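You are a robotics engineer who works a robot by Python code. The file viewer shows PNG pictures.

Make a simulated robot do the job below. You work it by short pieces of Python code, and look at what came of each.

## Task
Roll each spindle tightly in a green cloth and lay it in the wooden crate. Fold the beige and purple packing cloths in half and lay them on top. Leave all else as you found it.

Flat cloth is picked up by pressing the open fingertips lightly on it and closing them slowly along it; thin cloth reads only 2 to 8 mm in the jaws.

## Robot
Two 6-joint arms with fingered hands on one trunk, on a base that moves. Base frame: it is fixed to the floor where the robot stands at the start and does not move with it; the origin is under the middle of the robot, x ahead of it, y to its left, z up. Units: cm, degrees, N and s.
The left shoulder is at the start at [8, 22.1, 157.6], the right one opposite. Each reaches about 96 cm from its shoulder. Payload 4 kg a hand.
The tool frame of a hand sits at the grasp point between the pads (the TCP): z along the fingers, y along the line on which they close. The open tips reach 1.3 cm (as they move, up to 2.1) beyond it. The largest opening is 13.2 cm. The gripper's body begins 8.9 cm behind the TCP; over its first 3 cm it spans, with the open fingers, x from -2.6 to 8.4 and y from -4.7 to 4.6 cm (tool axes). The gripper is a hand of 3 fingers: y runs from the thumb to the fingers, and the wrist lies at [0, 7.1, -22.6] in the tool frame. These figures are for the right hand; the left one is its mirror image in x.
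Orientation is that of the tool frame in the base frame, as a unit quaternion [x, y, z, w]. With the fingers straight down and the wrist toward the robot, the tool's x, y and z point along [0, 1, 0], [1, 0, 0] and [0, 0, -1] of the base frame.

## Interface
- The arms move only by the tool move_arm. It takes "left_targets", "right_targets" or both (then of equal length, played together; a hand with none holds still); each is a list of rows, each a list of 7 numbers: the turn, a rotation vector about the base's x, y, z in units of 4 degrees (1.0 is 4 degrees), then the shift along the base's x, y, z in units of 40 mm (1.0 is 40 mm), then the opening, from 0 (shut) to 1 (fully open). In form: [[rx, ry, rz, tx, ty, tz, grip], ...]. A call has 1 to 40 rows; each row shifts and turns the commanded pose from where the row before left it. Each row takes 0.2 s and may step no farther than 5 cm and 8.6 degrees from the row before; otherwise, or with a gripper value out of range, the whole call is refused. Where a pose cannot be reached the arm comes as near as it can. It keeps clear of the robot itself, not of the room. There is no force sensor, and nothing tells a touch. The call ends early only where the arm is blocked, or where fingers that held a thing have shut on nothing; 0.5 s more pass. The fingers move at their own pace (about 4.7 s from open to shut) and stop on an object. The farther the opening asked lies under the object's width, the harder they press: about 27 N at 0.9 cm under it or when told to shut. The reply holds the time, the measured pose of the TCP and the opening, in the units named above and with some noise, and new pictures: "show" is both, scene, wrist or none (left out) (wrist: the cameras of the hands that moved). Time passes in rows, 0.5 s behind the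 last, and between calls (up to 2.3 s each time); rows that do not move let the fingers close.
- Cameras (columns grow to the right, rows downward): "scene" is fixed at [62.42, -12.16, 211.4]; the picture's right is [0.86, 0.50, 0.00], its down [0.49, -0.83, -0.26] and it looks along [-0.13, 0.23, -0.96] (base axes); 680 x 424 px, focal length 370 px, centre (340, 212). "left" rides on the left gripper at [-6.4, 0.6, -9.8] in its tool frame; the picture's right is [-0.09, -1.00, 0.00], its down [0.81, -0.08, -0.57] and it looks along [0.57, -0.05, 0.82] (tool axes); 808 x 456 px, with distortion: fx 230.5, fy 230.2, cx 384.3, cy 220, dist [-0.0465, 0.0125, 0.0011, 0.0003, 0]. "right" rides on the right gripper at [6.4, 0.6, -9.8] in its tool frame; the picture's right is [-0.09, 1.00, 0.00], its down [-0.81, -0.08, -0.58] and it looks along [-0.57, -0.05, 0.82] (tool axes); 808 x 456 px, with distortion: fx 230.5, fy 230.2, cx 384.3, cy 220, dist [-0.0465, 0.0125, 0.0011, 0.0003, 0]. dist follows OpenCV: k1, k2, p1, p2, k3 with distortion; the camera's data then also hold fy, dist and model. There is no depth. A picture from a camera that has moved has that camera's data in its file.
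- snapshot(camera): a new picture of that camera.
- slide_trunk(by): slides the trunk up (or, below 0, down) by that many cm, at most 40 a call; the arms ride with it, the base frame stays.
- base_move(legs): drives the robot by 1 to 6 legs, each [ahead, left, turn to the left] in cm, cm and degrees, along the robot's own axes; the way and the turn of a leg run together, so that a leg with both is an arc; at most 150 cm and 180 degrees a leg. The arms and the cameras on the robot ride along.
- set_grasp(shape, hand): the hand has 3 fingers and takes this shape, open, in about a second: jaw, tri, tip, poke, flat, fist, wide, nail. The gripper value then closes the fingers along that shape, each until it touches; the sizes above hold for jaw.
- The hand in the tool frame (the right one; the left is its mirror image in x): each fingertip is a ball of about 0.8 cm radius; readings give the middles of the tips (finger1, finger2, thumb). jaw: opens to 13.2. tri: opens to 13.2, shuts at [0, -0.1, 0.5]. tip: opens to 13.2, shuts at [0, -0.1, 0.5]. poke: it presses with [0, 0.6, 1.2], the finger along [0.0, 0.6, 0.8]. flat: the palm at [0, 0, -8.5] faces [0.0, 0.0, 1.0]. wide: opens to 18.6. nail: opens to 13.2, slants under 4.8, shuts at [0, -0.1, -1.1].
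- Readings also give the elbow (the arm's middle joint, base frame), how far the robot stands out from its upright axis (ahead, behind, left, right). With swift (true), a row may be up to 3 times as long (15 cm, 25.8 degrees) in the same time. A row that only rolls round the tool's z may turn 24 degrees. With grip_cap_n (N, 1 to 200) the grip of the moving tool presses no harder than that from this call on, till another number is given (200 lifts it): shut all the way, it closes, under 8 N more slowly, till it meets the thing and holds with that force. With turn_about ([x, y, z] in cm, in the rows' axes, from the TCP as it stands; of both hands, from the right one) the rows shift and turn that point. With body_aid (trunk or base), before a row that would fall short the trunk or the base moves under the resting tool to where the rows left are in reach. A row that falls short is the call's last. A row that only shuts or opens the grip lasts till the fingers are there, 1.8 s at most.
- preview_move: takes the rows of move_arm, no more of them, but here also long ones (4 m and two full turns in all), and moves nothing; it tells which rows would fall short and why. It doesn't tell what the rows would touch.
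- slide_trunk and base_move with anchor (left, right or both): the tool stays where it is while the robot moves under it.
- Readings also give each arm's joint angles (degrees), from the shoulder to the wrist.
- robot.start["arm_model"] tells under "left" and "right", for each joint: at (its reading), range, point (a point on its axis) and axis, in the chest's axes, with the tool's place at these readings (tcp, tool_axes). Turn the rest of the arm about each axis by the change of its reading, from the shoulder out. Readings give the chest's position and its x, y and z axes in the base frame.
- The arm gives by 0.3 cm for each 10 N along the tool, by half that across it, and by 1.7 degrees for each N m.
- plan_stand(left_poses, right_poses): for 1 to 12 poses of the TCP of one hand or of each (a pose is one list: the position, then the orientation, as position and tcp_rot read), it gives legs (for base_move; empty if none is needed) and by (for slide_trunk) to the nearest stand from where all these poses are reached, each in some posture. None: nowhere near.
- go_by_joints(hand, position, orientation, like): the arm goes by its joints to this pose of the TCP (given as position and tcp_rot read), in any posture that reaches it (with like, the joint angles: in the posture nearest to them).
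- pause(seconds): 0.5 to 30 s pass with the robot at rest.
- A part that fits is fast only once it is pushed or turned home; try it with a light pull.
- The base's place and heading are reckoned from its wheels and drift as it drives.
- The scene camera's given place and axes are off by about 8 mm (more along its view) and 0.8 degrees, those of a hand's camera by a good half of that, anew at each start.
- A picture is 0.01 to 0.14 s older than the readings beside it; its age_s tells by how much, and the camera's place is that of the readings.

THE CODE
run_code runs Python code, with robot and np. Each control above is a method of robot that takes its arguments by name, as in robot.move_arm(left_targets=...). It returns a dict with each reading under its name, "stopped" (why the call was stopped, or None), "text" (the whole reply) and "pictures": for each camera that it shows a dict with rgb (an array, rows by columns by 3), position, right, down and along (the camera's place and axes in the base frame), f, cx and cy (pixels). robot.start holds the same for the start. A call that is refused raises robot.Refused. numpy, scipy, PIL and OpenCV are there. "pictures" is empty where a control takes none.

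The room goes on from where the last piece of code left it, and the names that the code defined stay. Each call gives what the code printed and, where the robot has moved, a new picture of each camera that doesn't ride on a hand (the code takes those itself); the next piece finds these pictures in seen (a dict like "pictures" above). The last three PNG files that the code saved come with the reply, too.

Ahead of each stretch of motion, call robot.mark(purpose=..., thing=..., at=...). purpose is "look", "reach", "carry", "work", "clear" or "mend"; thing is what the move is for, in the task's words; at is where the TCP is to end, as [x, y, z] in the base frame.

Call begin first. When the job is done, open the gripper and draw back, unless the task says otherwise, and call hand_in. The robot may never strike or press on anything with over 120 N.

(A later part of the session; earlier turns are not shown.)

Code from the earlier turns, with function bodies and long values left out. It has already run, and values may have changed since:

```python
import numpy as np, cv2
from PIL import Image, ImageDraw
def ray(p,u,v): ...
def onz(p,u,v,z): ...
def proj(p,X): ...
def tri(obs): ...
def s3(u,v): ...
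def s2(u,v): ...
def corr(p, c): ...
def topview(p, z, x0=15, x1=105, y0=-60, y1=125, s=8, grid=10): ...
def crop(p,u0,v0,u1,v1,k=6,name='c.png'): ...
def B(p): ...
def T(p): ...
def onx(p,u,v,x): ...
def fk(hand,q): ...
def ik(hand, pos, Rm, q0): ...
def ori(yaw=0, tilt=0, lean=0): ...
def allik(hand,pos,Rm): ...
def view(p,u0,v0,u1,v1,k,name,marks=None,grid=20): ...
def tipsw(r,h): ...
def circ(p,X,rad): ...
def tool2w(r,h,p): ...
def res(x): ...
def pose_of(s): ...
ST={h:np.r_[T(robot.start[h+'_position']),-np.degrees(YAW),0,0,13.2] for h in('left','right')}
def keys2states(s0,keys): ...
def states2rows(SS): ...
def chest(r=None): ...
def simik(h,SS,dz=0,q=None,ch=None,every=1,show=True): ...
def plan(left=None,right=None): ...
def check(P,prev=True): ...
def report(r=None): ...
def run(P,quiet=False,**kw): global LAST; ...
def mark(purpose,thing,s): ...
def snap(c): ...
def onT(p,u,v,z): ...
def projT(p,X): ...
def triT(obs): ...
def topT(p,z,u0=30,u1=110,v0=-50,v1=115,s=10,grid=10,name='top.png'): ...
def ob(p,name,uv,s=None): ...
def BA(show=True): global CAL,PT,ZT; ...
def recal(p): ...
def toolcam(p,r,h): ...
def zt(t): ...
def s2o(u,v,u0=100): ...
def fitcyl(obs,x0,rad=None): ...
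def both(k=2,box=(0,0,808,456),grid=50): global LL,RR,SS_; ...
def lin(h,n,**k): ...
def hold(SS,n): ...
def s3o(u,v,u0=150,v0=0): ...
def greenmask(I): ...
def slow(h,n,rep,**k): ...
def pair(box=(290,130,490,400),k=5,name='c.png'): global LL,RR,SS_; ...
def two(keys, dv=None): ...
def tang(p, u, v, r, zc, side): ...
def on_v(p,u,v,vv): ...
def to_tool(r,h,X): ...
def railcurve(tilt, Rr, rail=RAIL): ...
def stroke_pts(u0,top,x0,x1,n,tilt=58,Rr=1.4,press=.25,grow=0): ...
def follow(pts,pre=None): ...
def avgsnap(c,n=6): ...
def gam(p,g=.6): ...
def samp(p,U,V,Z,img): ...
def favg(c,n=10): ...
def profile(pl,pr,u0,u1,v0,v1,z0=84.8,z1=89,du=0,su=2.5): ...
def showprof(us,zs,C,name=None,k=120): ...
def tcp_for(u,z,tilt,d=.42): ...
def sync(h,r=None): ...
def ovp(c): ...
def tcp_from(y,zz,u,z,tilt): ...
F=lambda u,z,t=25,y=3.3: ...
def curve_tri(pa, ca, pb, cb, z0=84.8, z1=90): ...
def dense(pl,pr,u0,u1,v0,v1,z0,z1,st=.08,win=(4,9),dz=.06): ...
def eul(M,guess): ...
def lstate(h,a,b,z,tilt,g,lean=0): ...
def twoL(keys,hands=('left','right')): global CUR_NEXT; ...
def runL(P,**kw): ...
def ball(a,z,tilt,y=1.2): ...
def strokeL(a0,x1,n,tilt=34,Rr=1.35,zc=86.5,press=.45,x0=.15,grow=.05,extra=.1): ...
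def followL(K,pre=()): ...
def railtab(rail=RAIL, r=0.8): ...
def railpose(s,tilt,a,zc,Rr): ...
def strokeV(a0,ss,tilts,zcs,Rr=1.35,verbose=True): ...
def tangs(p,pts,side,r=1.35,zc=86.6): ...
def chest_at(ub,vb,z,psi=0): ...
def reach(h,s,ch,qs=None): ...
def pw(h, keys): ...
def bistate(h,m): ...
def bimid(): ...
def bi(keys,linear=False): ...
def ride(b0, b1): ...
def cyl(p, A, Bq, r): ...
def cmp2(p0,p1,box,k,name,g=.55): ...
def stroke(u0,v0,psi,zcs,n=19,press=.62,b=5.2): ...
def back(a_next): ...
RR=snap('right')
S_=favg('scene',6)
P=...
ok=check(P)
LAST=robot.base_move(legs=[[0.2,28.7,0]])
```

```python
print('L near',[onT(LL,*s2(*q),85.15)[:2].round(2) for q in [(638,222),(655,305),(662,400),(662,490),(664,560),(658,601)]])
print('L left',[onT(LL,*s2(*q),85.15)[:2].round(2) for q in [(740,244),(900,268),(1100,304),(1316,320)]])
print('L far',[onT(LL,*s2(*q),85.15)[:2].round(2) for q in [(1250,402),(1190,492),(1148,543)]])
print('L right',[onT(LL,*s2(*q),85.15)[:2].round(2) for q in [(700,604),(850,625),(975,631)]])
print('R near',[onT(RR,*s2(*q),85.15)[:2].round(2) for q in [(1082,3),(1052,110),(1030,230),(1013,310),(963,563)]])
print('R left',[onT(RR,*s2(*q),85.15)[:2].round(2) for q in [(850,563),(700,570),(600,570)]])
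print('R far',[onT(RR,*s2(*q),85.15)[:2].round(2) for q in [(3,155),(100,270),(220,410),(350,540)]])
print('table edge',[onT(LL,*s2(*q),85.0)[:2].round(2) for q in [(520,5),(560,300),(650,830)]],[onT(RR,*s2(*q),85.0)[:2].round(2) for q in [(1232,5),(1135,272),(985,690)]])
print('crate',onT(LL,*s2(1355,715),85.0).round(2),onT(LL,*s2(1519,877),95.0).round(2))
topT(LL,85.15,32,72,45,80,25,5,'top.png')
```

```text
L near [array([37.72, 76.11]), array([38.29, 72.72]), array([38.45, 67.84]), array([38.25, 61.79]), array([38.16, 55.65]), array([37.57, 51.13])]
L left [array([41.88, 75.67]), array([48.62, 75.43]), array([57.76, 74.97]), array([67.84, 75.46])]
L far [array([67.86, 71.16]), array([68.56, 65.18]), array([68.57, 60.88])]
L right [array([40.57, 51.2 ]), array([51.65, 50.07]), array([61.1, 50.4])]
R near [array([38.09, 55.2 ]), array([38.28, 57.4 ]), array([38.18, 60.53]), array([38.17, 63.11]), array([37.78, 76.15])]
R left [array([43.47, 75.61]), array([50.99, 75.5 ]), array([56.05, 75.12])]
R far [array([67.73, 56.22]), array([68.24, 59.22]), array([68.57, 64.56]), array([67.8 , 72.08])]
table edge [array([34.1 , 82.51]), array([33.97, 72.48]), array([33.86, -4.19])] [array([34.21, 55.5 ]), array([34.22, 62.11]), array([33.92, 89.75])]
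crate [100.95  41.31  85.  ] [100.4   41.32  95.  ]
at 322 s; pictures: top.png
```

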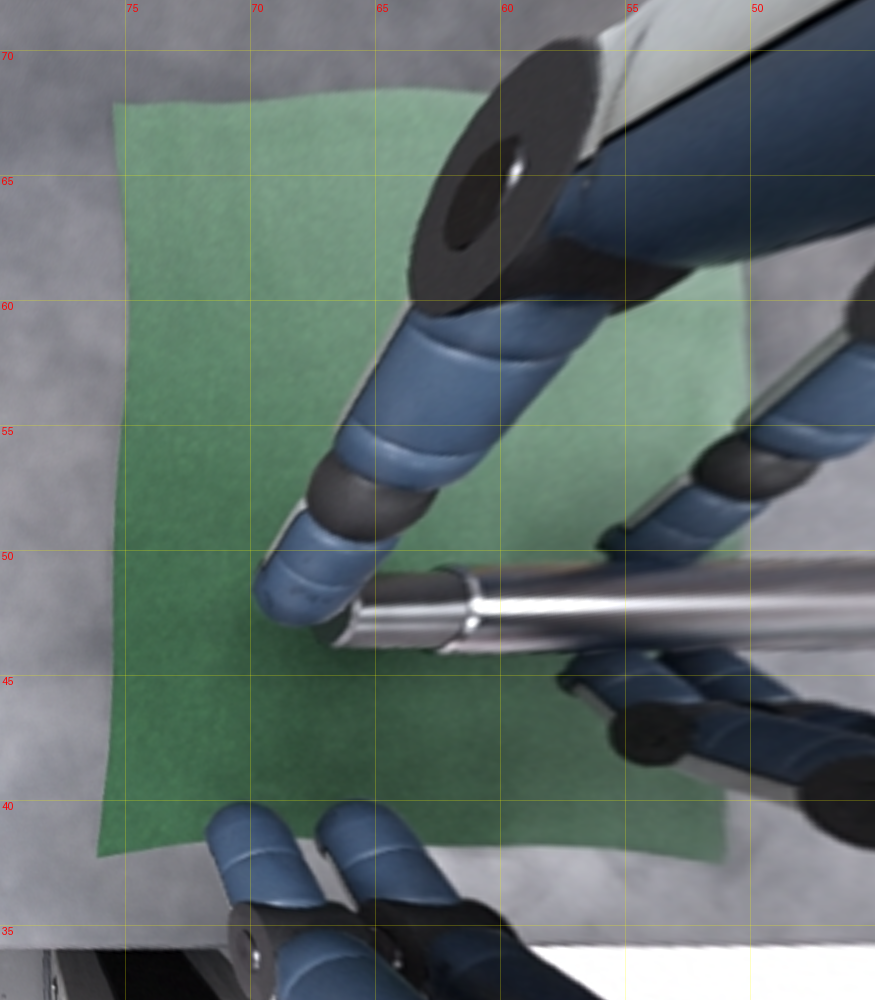

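```python
print(onT(RR,*s2(746,18),92.8),onT(RR,*s2(800,617),92.8))
P=plan(right=[(5,dict(u=46.2,v=63.05,z=87.6,yaw=180,tilt=0,lean=0)),(3,dict(z=86.6))])
mark('carry','spindle',P['right'][-1])
run(P)
pair((250,10,550,400),3)
```

```text
[46.32468369 56.09189378 92.8       ] [46.15037607 68.5447892  92.8       ]
left cmd [  43.18   74.01   95.5  -179.77   -1.47   -0.05    3.4 ] off [-0.01 -0.11  0.02] [ 0.  0. -0.] w 3.59 tips [[-1.23, 2.58, 0.53], [1.17, 2.48, 0.49], [0.02, -2.63, 0.48]] q [-33.6, -34.9, 140.5, -20.9, -73.1, -146.7]
right cmd [ 46.2   63.05  86.6  180.     0.     0.     1.3 ] off [ 0.   -0.1  -0.04] [-0.2  0.1  0.1] w 2.15 tips [[1.24, 1.75, 0.44], [-1.22, 1.69, 0.5], [0.0, -1.83, 0.38]] q [-58.1, -13.9, 111.7, -34.4, -77.1, -119.6]
t 324.2 chest [6.46, 61.86, 145.63] base [6.35, 61.9, 9.9]
at 324 s; pictures: scene, c.png
```

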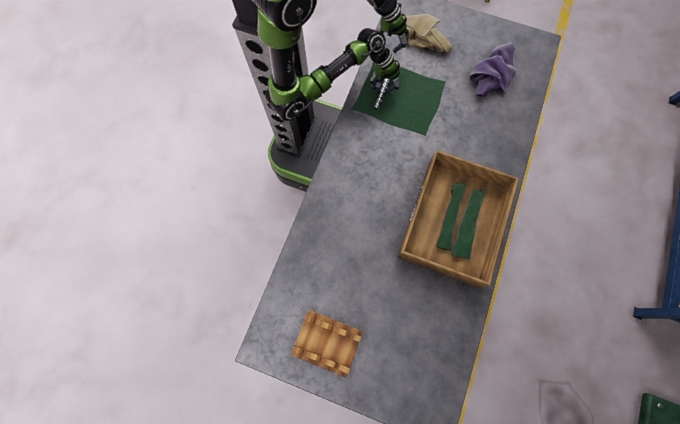

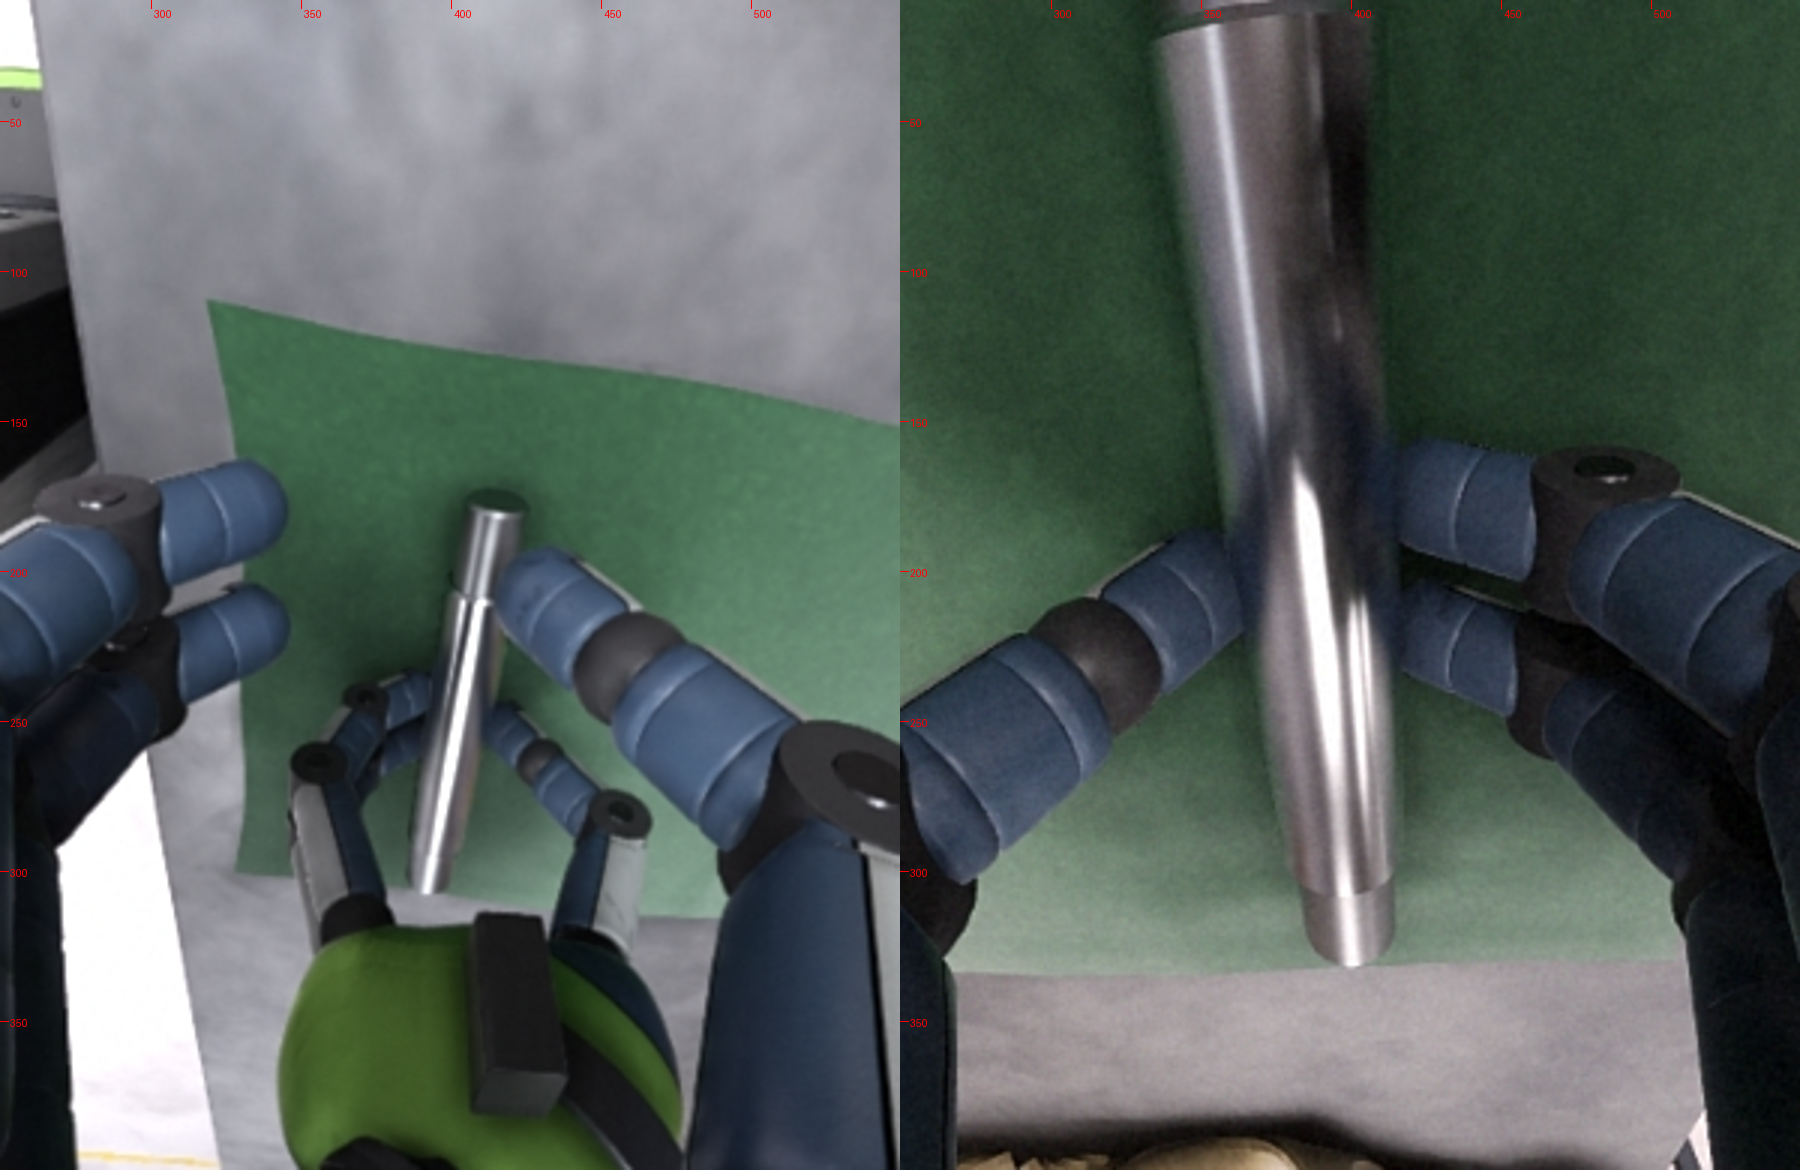

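```python
mark('clear','spindle',[46.2,63.05,89.5])
run({'right':pw('right',[(1,dict(z=86.53)),(3,dict(g=2.7)),(2,dict(g=3.5))])},quiet=True)
P=plan(right=[(4,dict(z=89.6,v=62.4,u=46.1)),(5,dict(u=42,v=56.5,z=89.8,tilt=-1.2)),(3,dict(u=41.1,v=55.1,z=88.0,tilt=-1.5,g=3.4))],
       left=[(2,{}),(10,dict(u=41.3,v=71.3,z=88.0,yaw=-180,tilt=-1.5,lean=0))])
check(P,prev=False)
mark('reach','green cloth',P['right'][-1])
run(P)
both(2)
```

```text
left 12 rows, max turn 0.0, max shift 1.2
left ik err max 0.00 at 11 min [ -44.  -35.  128.  -28.  -73. -148.] max [ -32.  -34.  140.  -20.  -66. -131.] step [2. 0. 2. 1. 1. 2.] end [ -44.  -35.  128.  -28.  -66. -131.]
right 12 rows, max turn 0.3, max shift 1.9
right ik err max 0.00 at 4 min [ -58.  -28.  111.  -34.  -80. -123.] max [ -57.  -14.  126.  -33.  -76. -120.] step [0. 3. 2. 0. 2. 1.] end [ -57.  -28.  124.  -33.  -76. -120.]
left cmd [  41.3   71.3   88.  -180.    -1.5    0.     3.4] off [-0.02 -0.16  0.02] [ 0.1 -0.   0.2] w 3.59 tips [[-1.23, 2.58, 0.53], [1.17, 2.48, 0.49], [0.02, -2.63, 0.48]] q [-45.6, -35.1, 128.1, -28.8, -66.5, -129.6]
right cmd [ 41.1  55.1  88.  180.   -1.5   0.    3.4] off [-0.04 -0.17 -0.03] [-0.1 -0.3  0.1] w 3.39 tips [[1.15, 2.49, 0.55], [-1.19, 2.54, 0.62], [0.08, -2.6, 0.45]] q [-57.7, -28.7, 124.6, -33.5, -75.8, -119.0]
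t 329.0 chest [6.4, 61.81, 145.64] base [6.35, 61.9, 9.9]
at 329 s; pictures: scene, r.png, l.png
```

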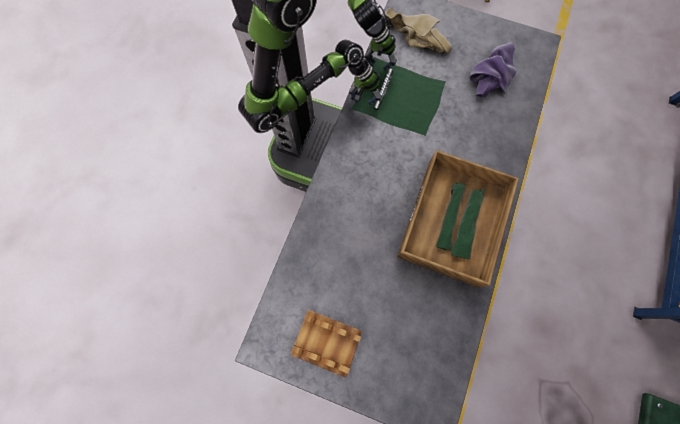

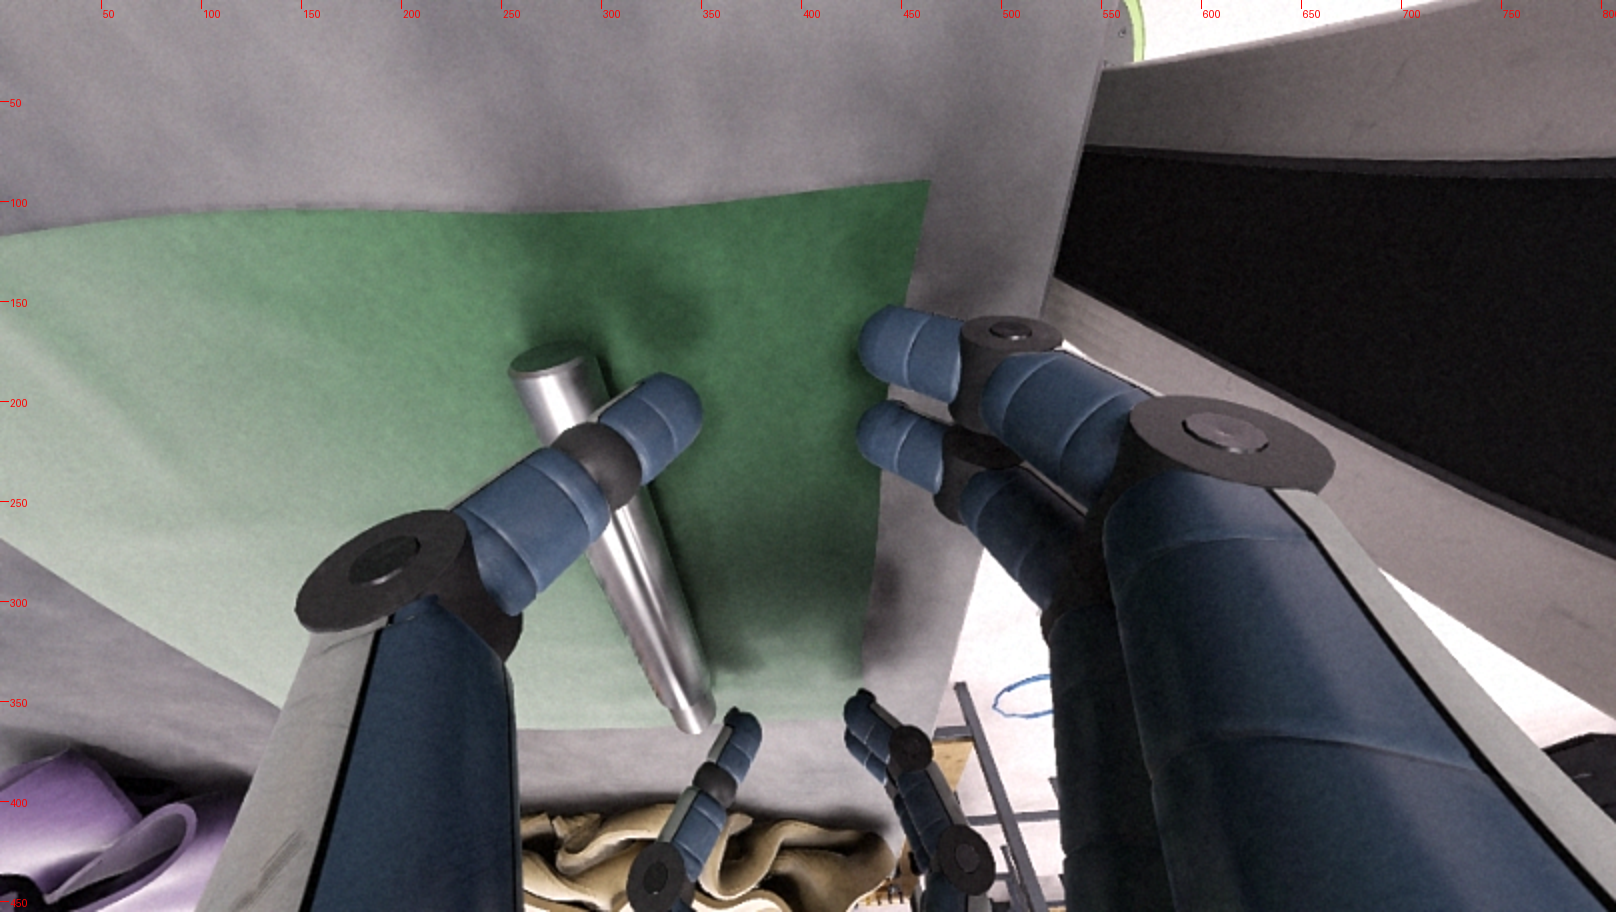

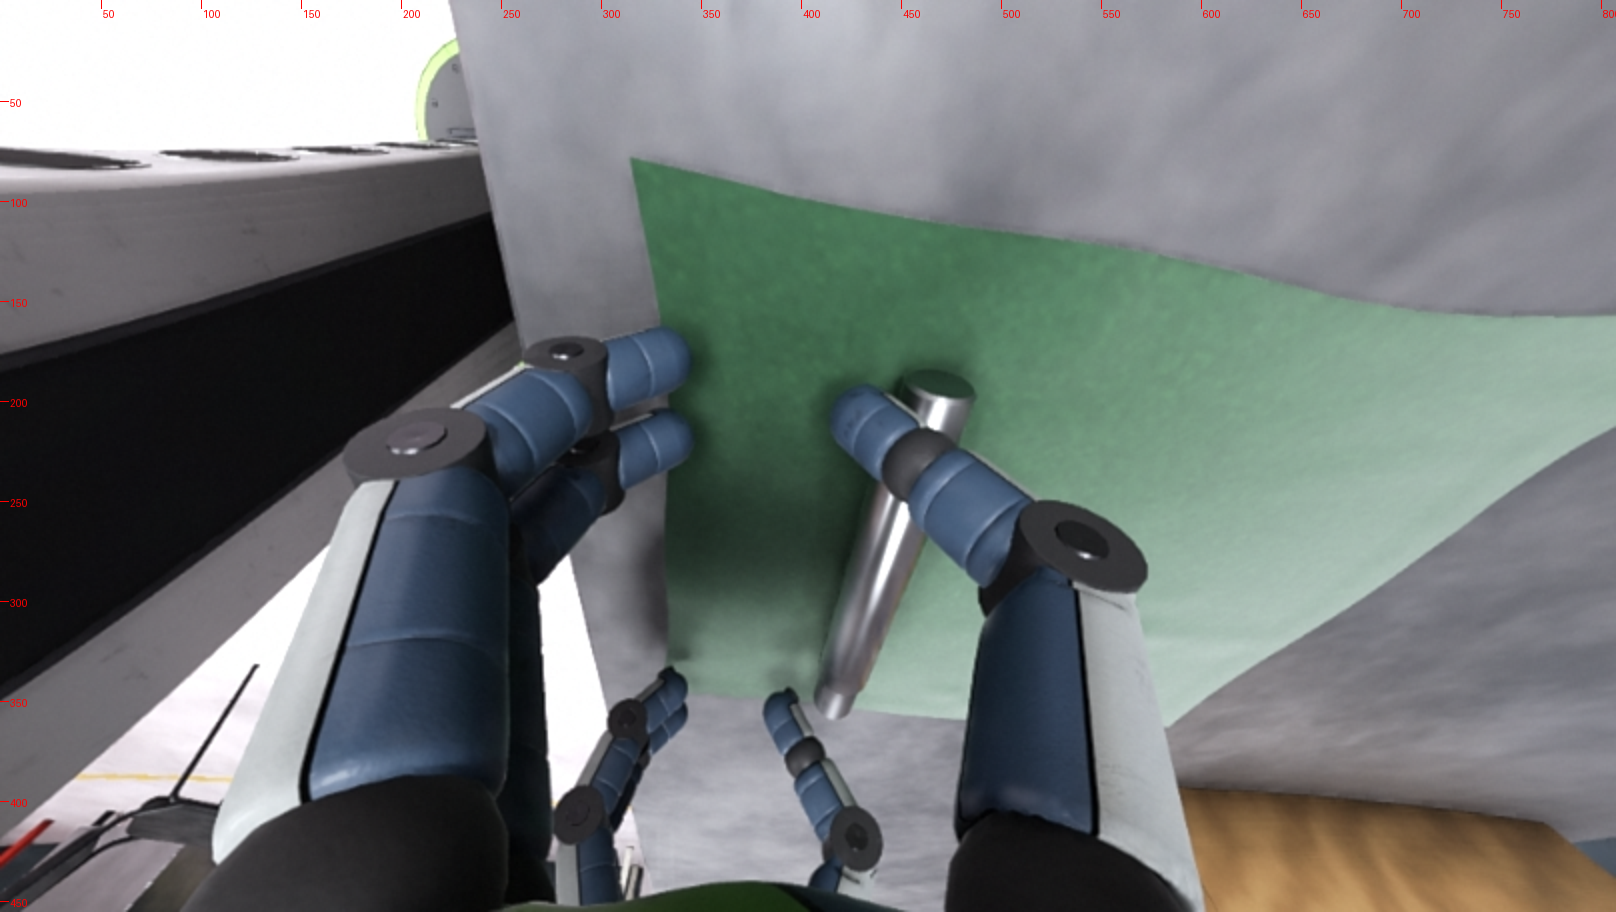

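```python
print('L near',[onT(LL,*s2(*q),85.15)[:2].round(2) for q in [(630,157),(646,236),(659,318),(666,400),(667,490),(665,560)]])
print('R near',[onT(RR,*s2(*q),85.15)[:2].round(2) for q in [(930,180),(916,250),(905,302),(887,392),(881,490),(872,580)]])
tangs(LL,[(870,505),(845,580),(820,675)],-1,1.2,86.35);tangs(LL,[(928,535),(898,610),(866,680)],1,1.2,86.35)
tangs(RR,[(648,490),(680,580),(712,685)],-1,1.2,86.35);tangs(RR,[(590,555),(620,620),(662,700)],1,1.2,86.35)
print(onT(LL,*s2(938,385),86.35),onT(RR,*s2(550,358),86.35))
```

```text
L near [array([37.71, 76.13]), array([38.02, 74.38]), array([38.28, 72.21]), array([38.41, 69.55]), array([38.34, 65.79]), array([38.15, 61.95])]
R near [array([37.54, 51.02]), array([37.72, 52.49]), array([37.89, 53.72]), array([38.2 , 56.27]), array([38.18, 59.92]), array([38.27, 64.5 ])]
[(46.57, 66.6), (46.5, 62.6), (46.72, 55.3)]
[(46.23, 66.4), (46.32, 62.3), (46.29, 57.1)]
[(46.48, 58.5), (46.36, 62.7), (46.42, 70.1)]
[(46.27, 59.9), (46.29, 63.2), (46.13, 68.9)]
[46.14582684 71.59676834 86.35      ] [46.52592705 53.82606389 86.35      ]
at 329 s; pictures: none, as the robot has not moved
```

```python
P=plan(left=[(3,dict(u=41.3,z=86.75)),(2,dict(z=86.15))],right=[(3,dict(u=41.07,z=86.78)),(2,dict(z=86.15))])
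run(P)
P={'left':slow('left',7,2,u=41.3+1.4,g=.6,z=86.05),'right':slow('right',7,2,u=41.07+1.4,g=.6,z=86.05)}
run(P)
pair((290,110,490,310),5)
```

```text
left cmd [  41.3    71.3    86.15 -180.     -1.5     0.      3.4 ] off [ 0.01 -0.16  0.29] [ 0.  -0.4  0.2] w 3.63 tips [[-1.23, 2.58, 0.53], [1.17, 2.48, 0.49], [-0.02, -2.57, 0.26]] q [-45.7, -35.0, 125.2, -29.8, -63.9, -127.9]
right cmd [ 41.07  55.1   86.15 180.    -1.5    0.     3.4 ] off [ 0.   -0.14  0.33] [-0.2 -0.6  0.1] w 3.47 tips [[1.24, 2.53, 0.45], [-1.2, 2.45, 0.48], [0.08, -2.6, 0.45]] q [-57.8, -28.6, 121.9, -34.1, -73.6, -117.4]
t 330.5 chest [6.29, 61.79, 145.66] base [6.35, 61.9, 9.9]
left cmd [  42.7    71.3    86.05 -180.     -1.5     0.      0.6 ] off [-0.07 -0.09  0.19] [ 0.  -0.1  0.2] w 0.55 tips [[-1.19, 0.6, 0.32], [1.17, 0.65, 0.34], [-0.03, -0.67, 0.24]] q [-42.0, -33.3, 124.2, -27.6, -62.9, -132.1]
right cmd [ 42.47  55.1   86.05 180.    -1.5    0.     0.6 ] off [-0.05 -0.11  0.22] [-0.2  0.1  0.1] w 0.59 tips [[1.3, 0.76, 0.28], [-1.21, 0.7, 0.29], [0.02, -0.57, 0.1]] q [-54.1, -27.0, 120.8, -32.3, -72.4, -121.1]
t 333.9 chest [6.31, 61.78, 145.65] base [6.35, 61.9, 9.9]
at 334 s; pictures: scene, c.png
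```

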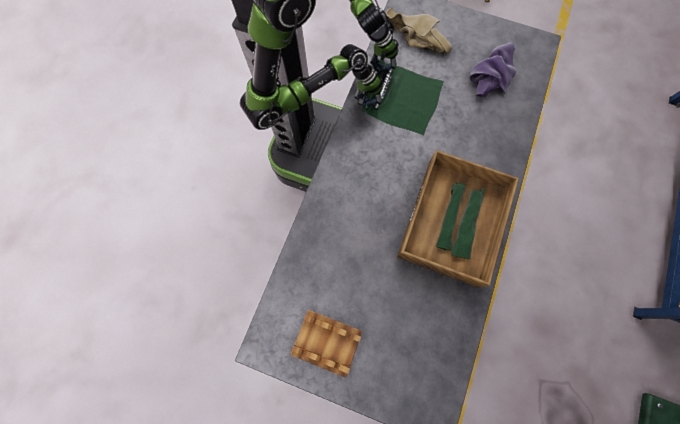

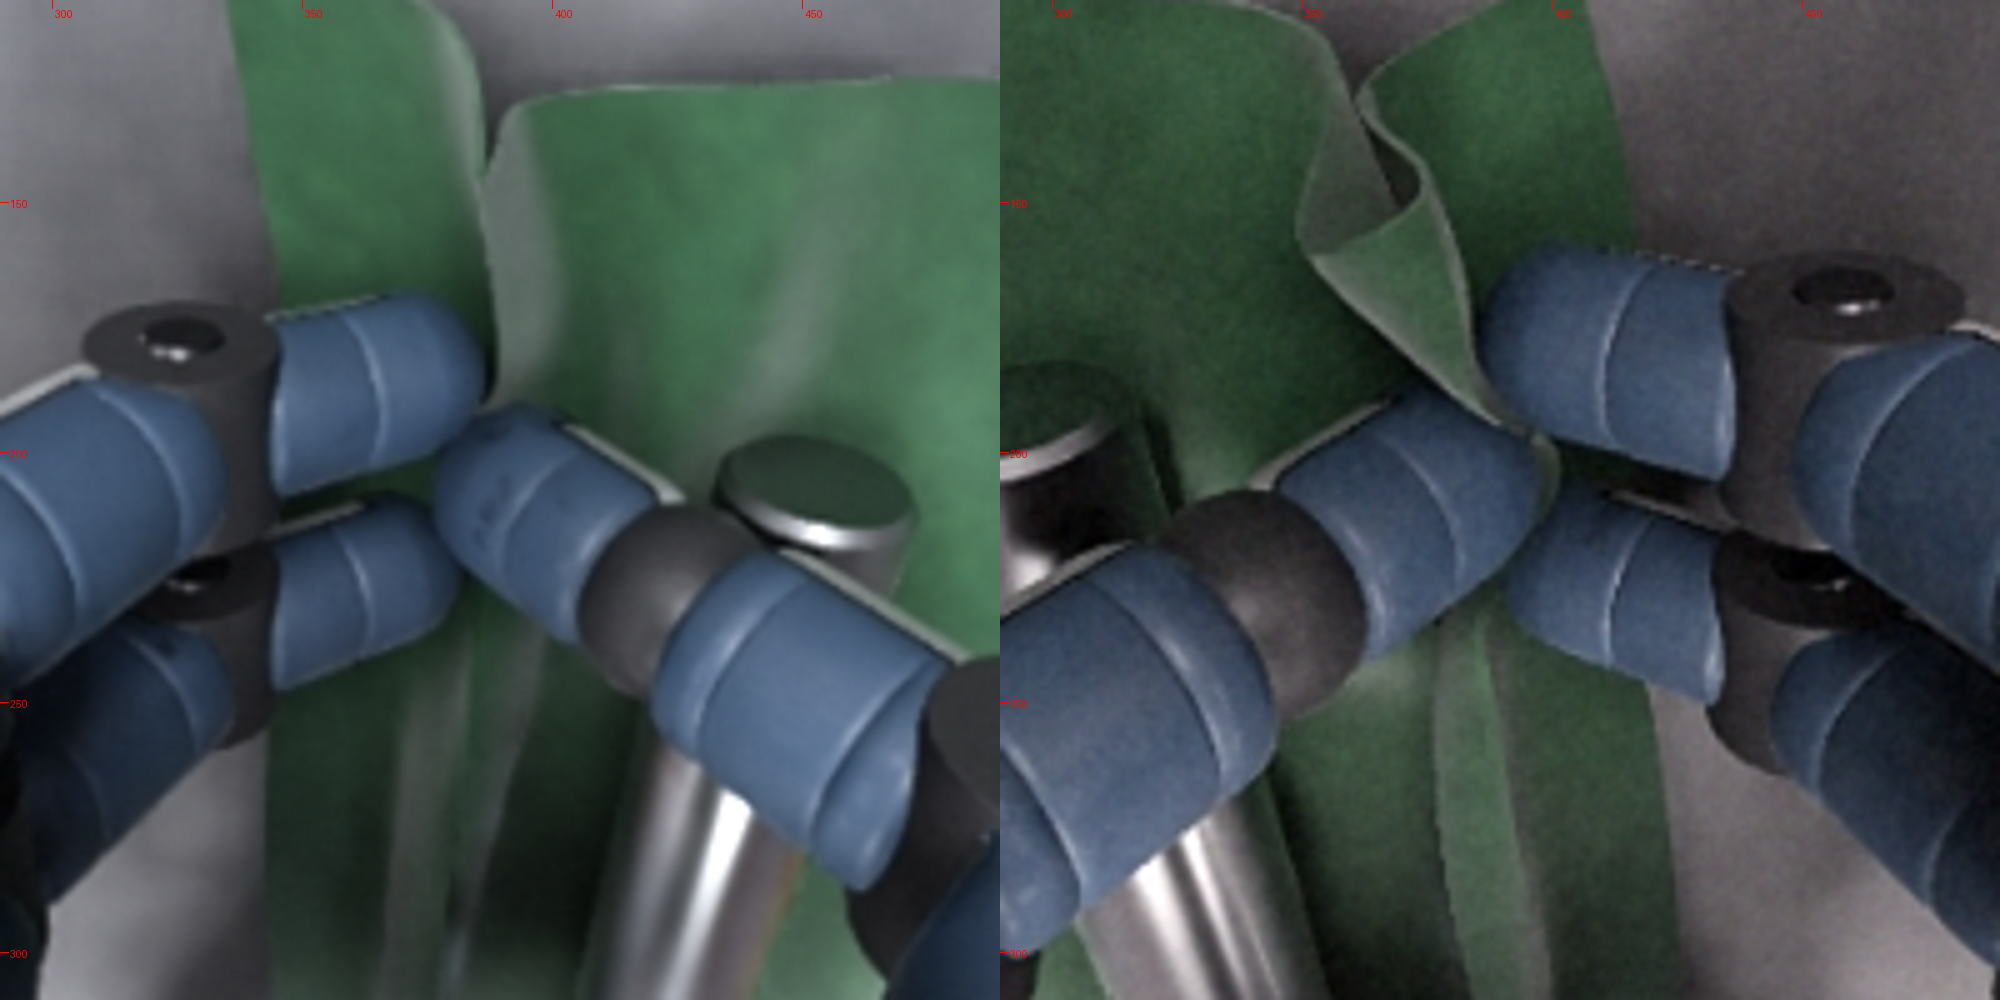

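```python
P={'left':pw('left',[(1,dict(g=0,u=42.8)),(3,{})]),'right':pw('right',[(1,dict(g=0,u=42.57)),(3,{})])}
run(P,grip_cap_n=12)
LL=favg('left',4);RR=favg('right',4)
a=view(LL,310,60,460,360,6,None,grid=50);b=view(RR,310,60,460,360,6,None,grid=50)
I=Image.new('RGB',(a.width*2,a.height));I.paste(a,(0,0));I.paste(b,(a.width,0));I=Image.fromarray((255*(np.array(I)/255.)**.7).astype('uint8'));I.save('c.png')
```

```text
left cmd [  42.8    71.3    86.05 -180.     -1.5     0.      0.  ] off [-0.08 -0.08  0.2 ] [ 0.  -0.1  0.2] w 0.12 tips [[-1.27, 0.43, 0.21], [1.25, 0.4, 0.28], [0.0, -0.43, 0.12]] q [-41.8, -33.2, 124.2, -27.5, -62.9, -132.3]
right cmd [ 42.57  55.1   86.05 180.    -1.5    0.     0.  ] off [-0.05 -0.04  0.23] [-0.1  0.1  0.1] w 0.39 tips [[1.21, 0.59, 0.2], [-1.24, 0.62, 0.31], [0.0, -0.59, 0.18]] q [-54.0, -26.9, 120.8, -32.3, -72.3, -121.2]
t 335.5 chest [6.3, 61.78, 145.64] base [6.35, 61.9, 9.9]
at 336 s; pictures: scene, c.png
```

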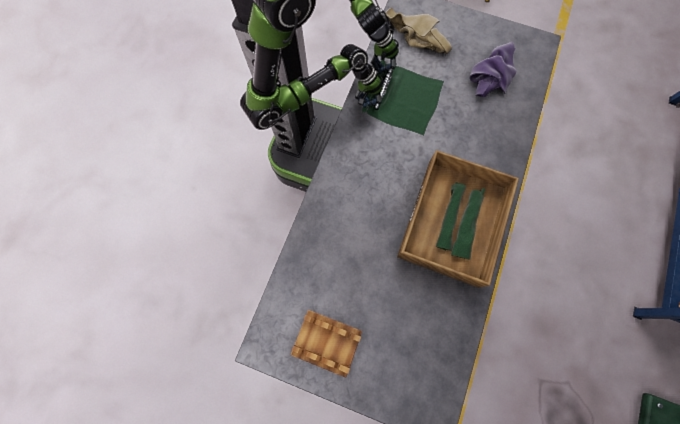

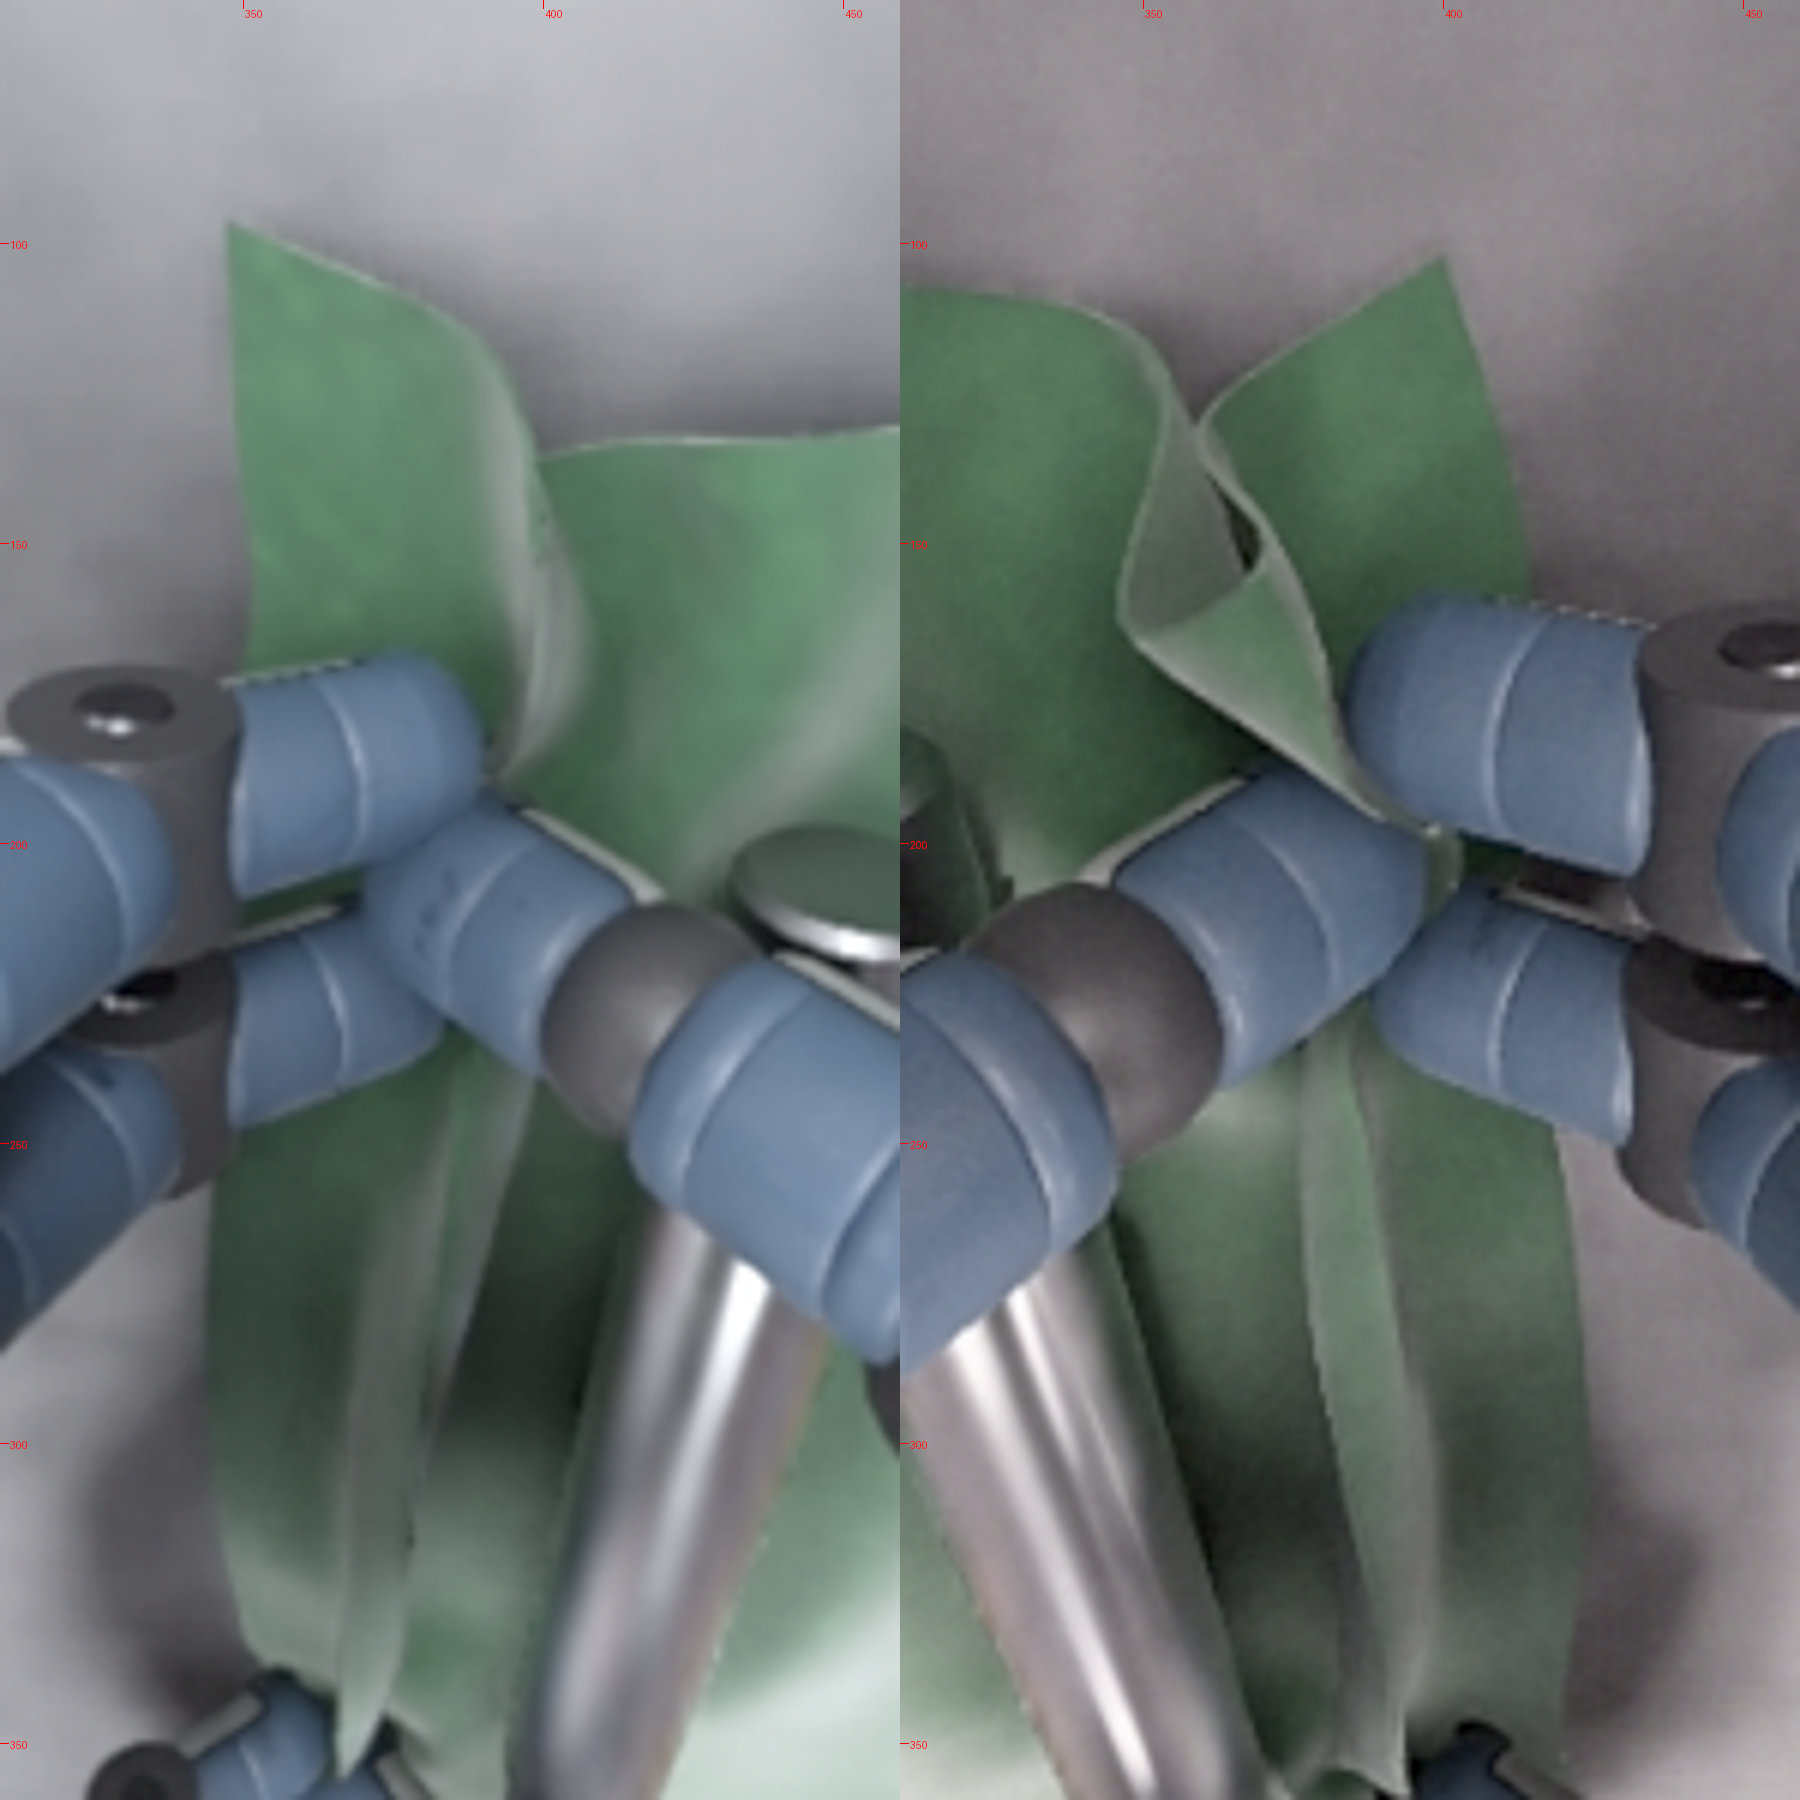

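```python
mark('mend','green cloth',[42.6,69.3,86.1])
P=plan(left=[(2,dict(z=87.2)),(4,dict(z=88.2,g=2.8,v=69.6,u=42.7))])
run(P,grip_cap_n=200)
LL=favg('left',4);RR=favg('right',4)
a=view(LL,310,60,460,360,5,None,grid=50);b=view(RR,330,220,460,400,8,None,grid=50)
I=Image.new('RGB',(a.width+b.width,a.height));I.paste(a,(0,0));I.paste(b,(a.width,0));I=Image.fromarray((255*(np.array(I)/255.)**.7).astype('uint8'));I.save('c.png')
```

```text
left cmd [  42.7   69.6   88.2 -180.    -1.5    0.     2.8] off [ 0.01 -0.06 -0.01] [ 0.1 -0.   0.2] w 2.89 tips [[-1.15, 2.21, 0.49], [1.14, 2.19, 0.53], [-0.02, -2.28, 0.4]] q [-45.9, -31.5, 126.5, -28.5, -68.5, -130.4]
right cmd [ 42.57  55.1   86.05 180.    -1.5    0.     0.  ] off [-0.03 -0.03  0.23] [-0.1  0.1  0.1] w 0.39 tips [[1.21, 0.59, 0.2], [-1.24, 0.62, 0.31], [0.0, -0.59, 0.18]] q [-54.0, -26.9, 120.8, -32.3, -72.4, -121.2]
t 337.8 chest [6.34, 61.8, 145.64] base [6.35, 61.9, 9.9]
at 338 s; pictures: scene, c.png
```

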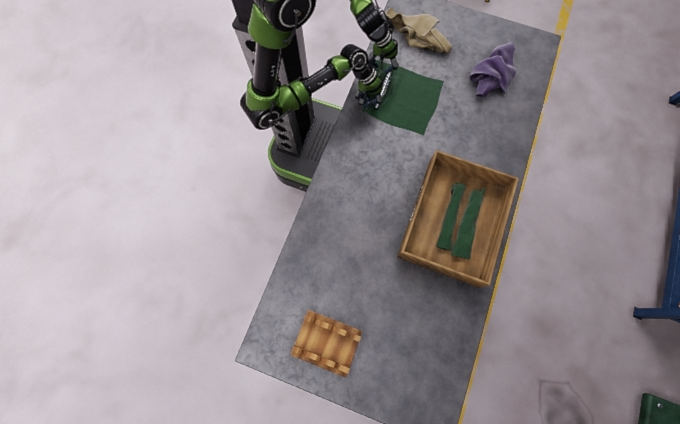

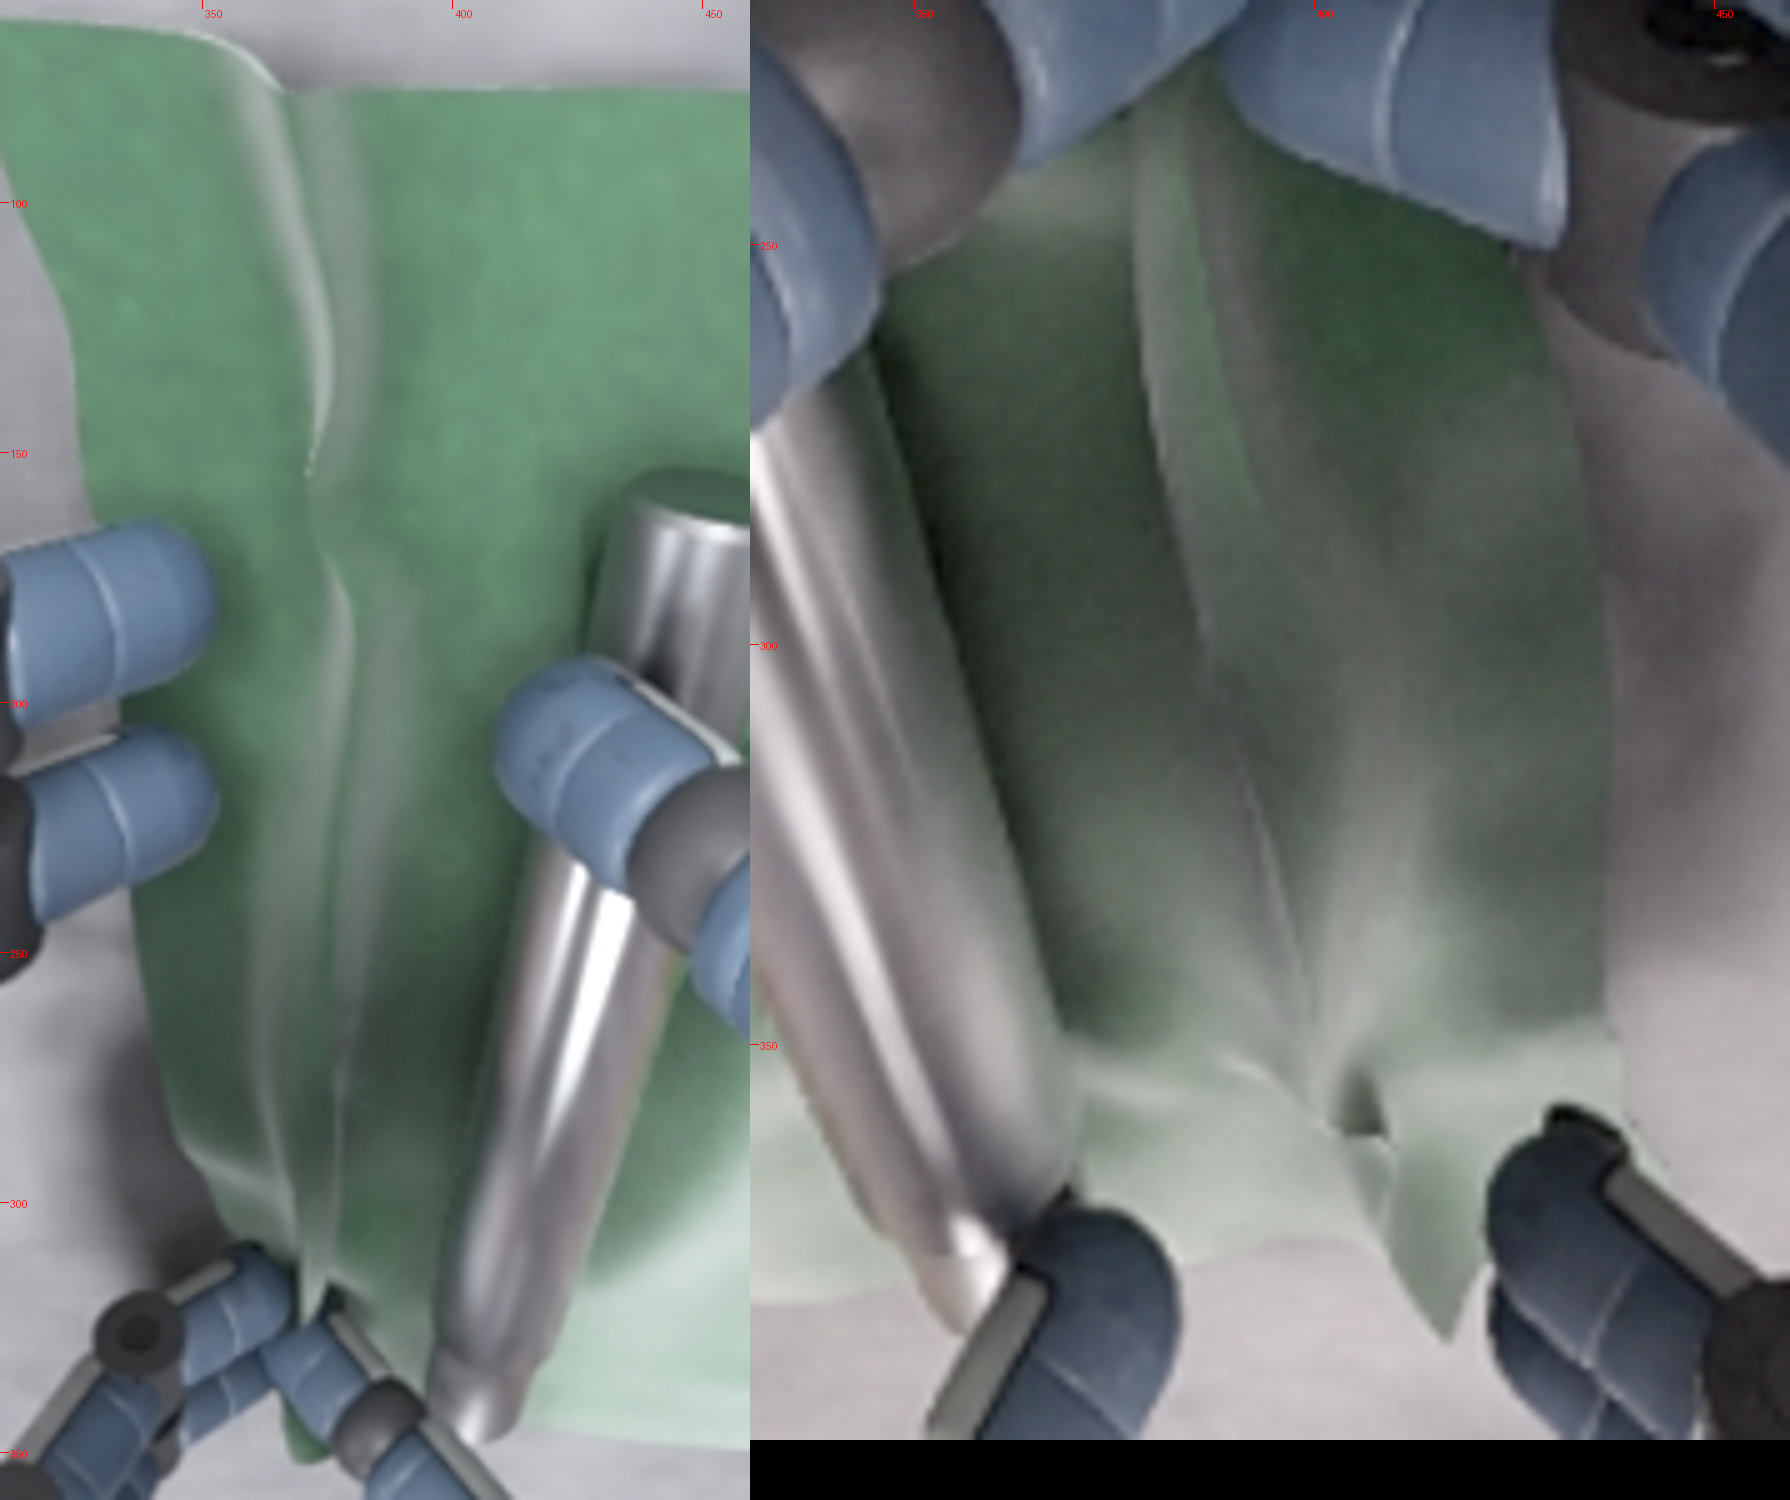

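```python
def vp(x,y,u0,v0,k): return ((x+.5)/k-.5+u0,(y+.5)/k-.5+v0)
for z in(85.15,85.8):
    print(z,'edge',[onT(LL,*vp(*q,310,60,5),z)[:2].round(2) for q in [(3,150),(70,330),(92,520),(122,715),(135,900),(185,1150)]])
    print(z,'ridge',[onT(LL,*vp(*q,310,60,5),z)[:2].round(2) for q in [(280,92),(332,360),(310,480),(352,620),(325,850),(305,1100)]])
print('edge from R',[onT(RR,*vp(q[0]-750,q[1],330,220,8),85.15)[:2].round(2) for q in [(1520,260),(1590,500),(1612,700),(1605,1000),(1622,1100)]])
both(2)
tangs(LL,[(857,330),(835,470),(812,600)],-1,1.2,86.35)
```

```text
85.15 edge [array([38.86, 74.02]), array([39.45, 72.36]), array([39.61, 70.26]), array([39.9 , 67.65]), array([40.01, 64.56]), array([40.75, 59.02])]
85.15 ridge [array([41.54, 74.76]), array([42.23, 72.33]), array([42.09, 70.99]), array([42.72, 69.31]), array([42.66, 65.78]), array([42.72, 60.57])]
85.8 edge [array([39.05, 74.09]), array([39.61, 72.53]), array([39.77, 70.53]), array([40.04, 68.06]), array([40.14, 65.12]), array([40.85, 59.87])]
85.8 ridge [array([41.59, 74.8 ]), array([42.25, 72.49]), array([42.12, 71.23]), array([42.71, 69.63]), array([42.65, 66.28]), array([42.71, 61.34])]
edge from R [array([40.91, 59.01]), array([40.3 , 61.67]), array([40.  , 64.38]), array([39.8 , 69.74]), array([39.5 , 72.09])]
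[(46.33, 71.2), (46.6, 66.4), (46.92, 59.5)]
at 338 s; pictures: r.png, l.png
```

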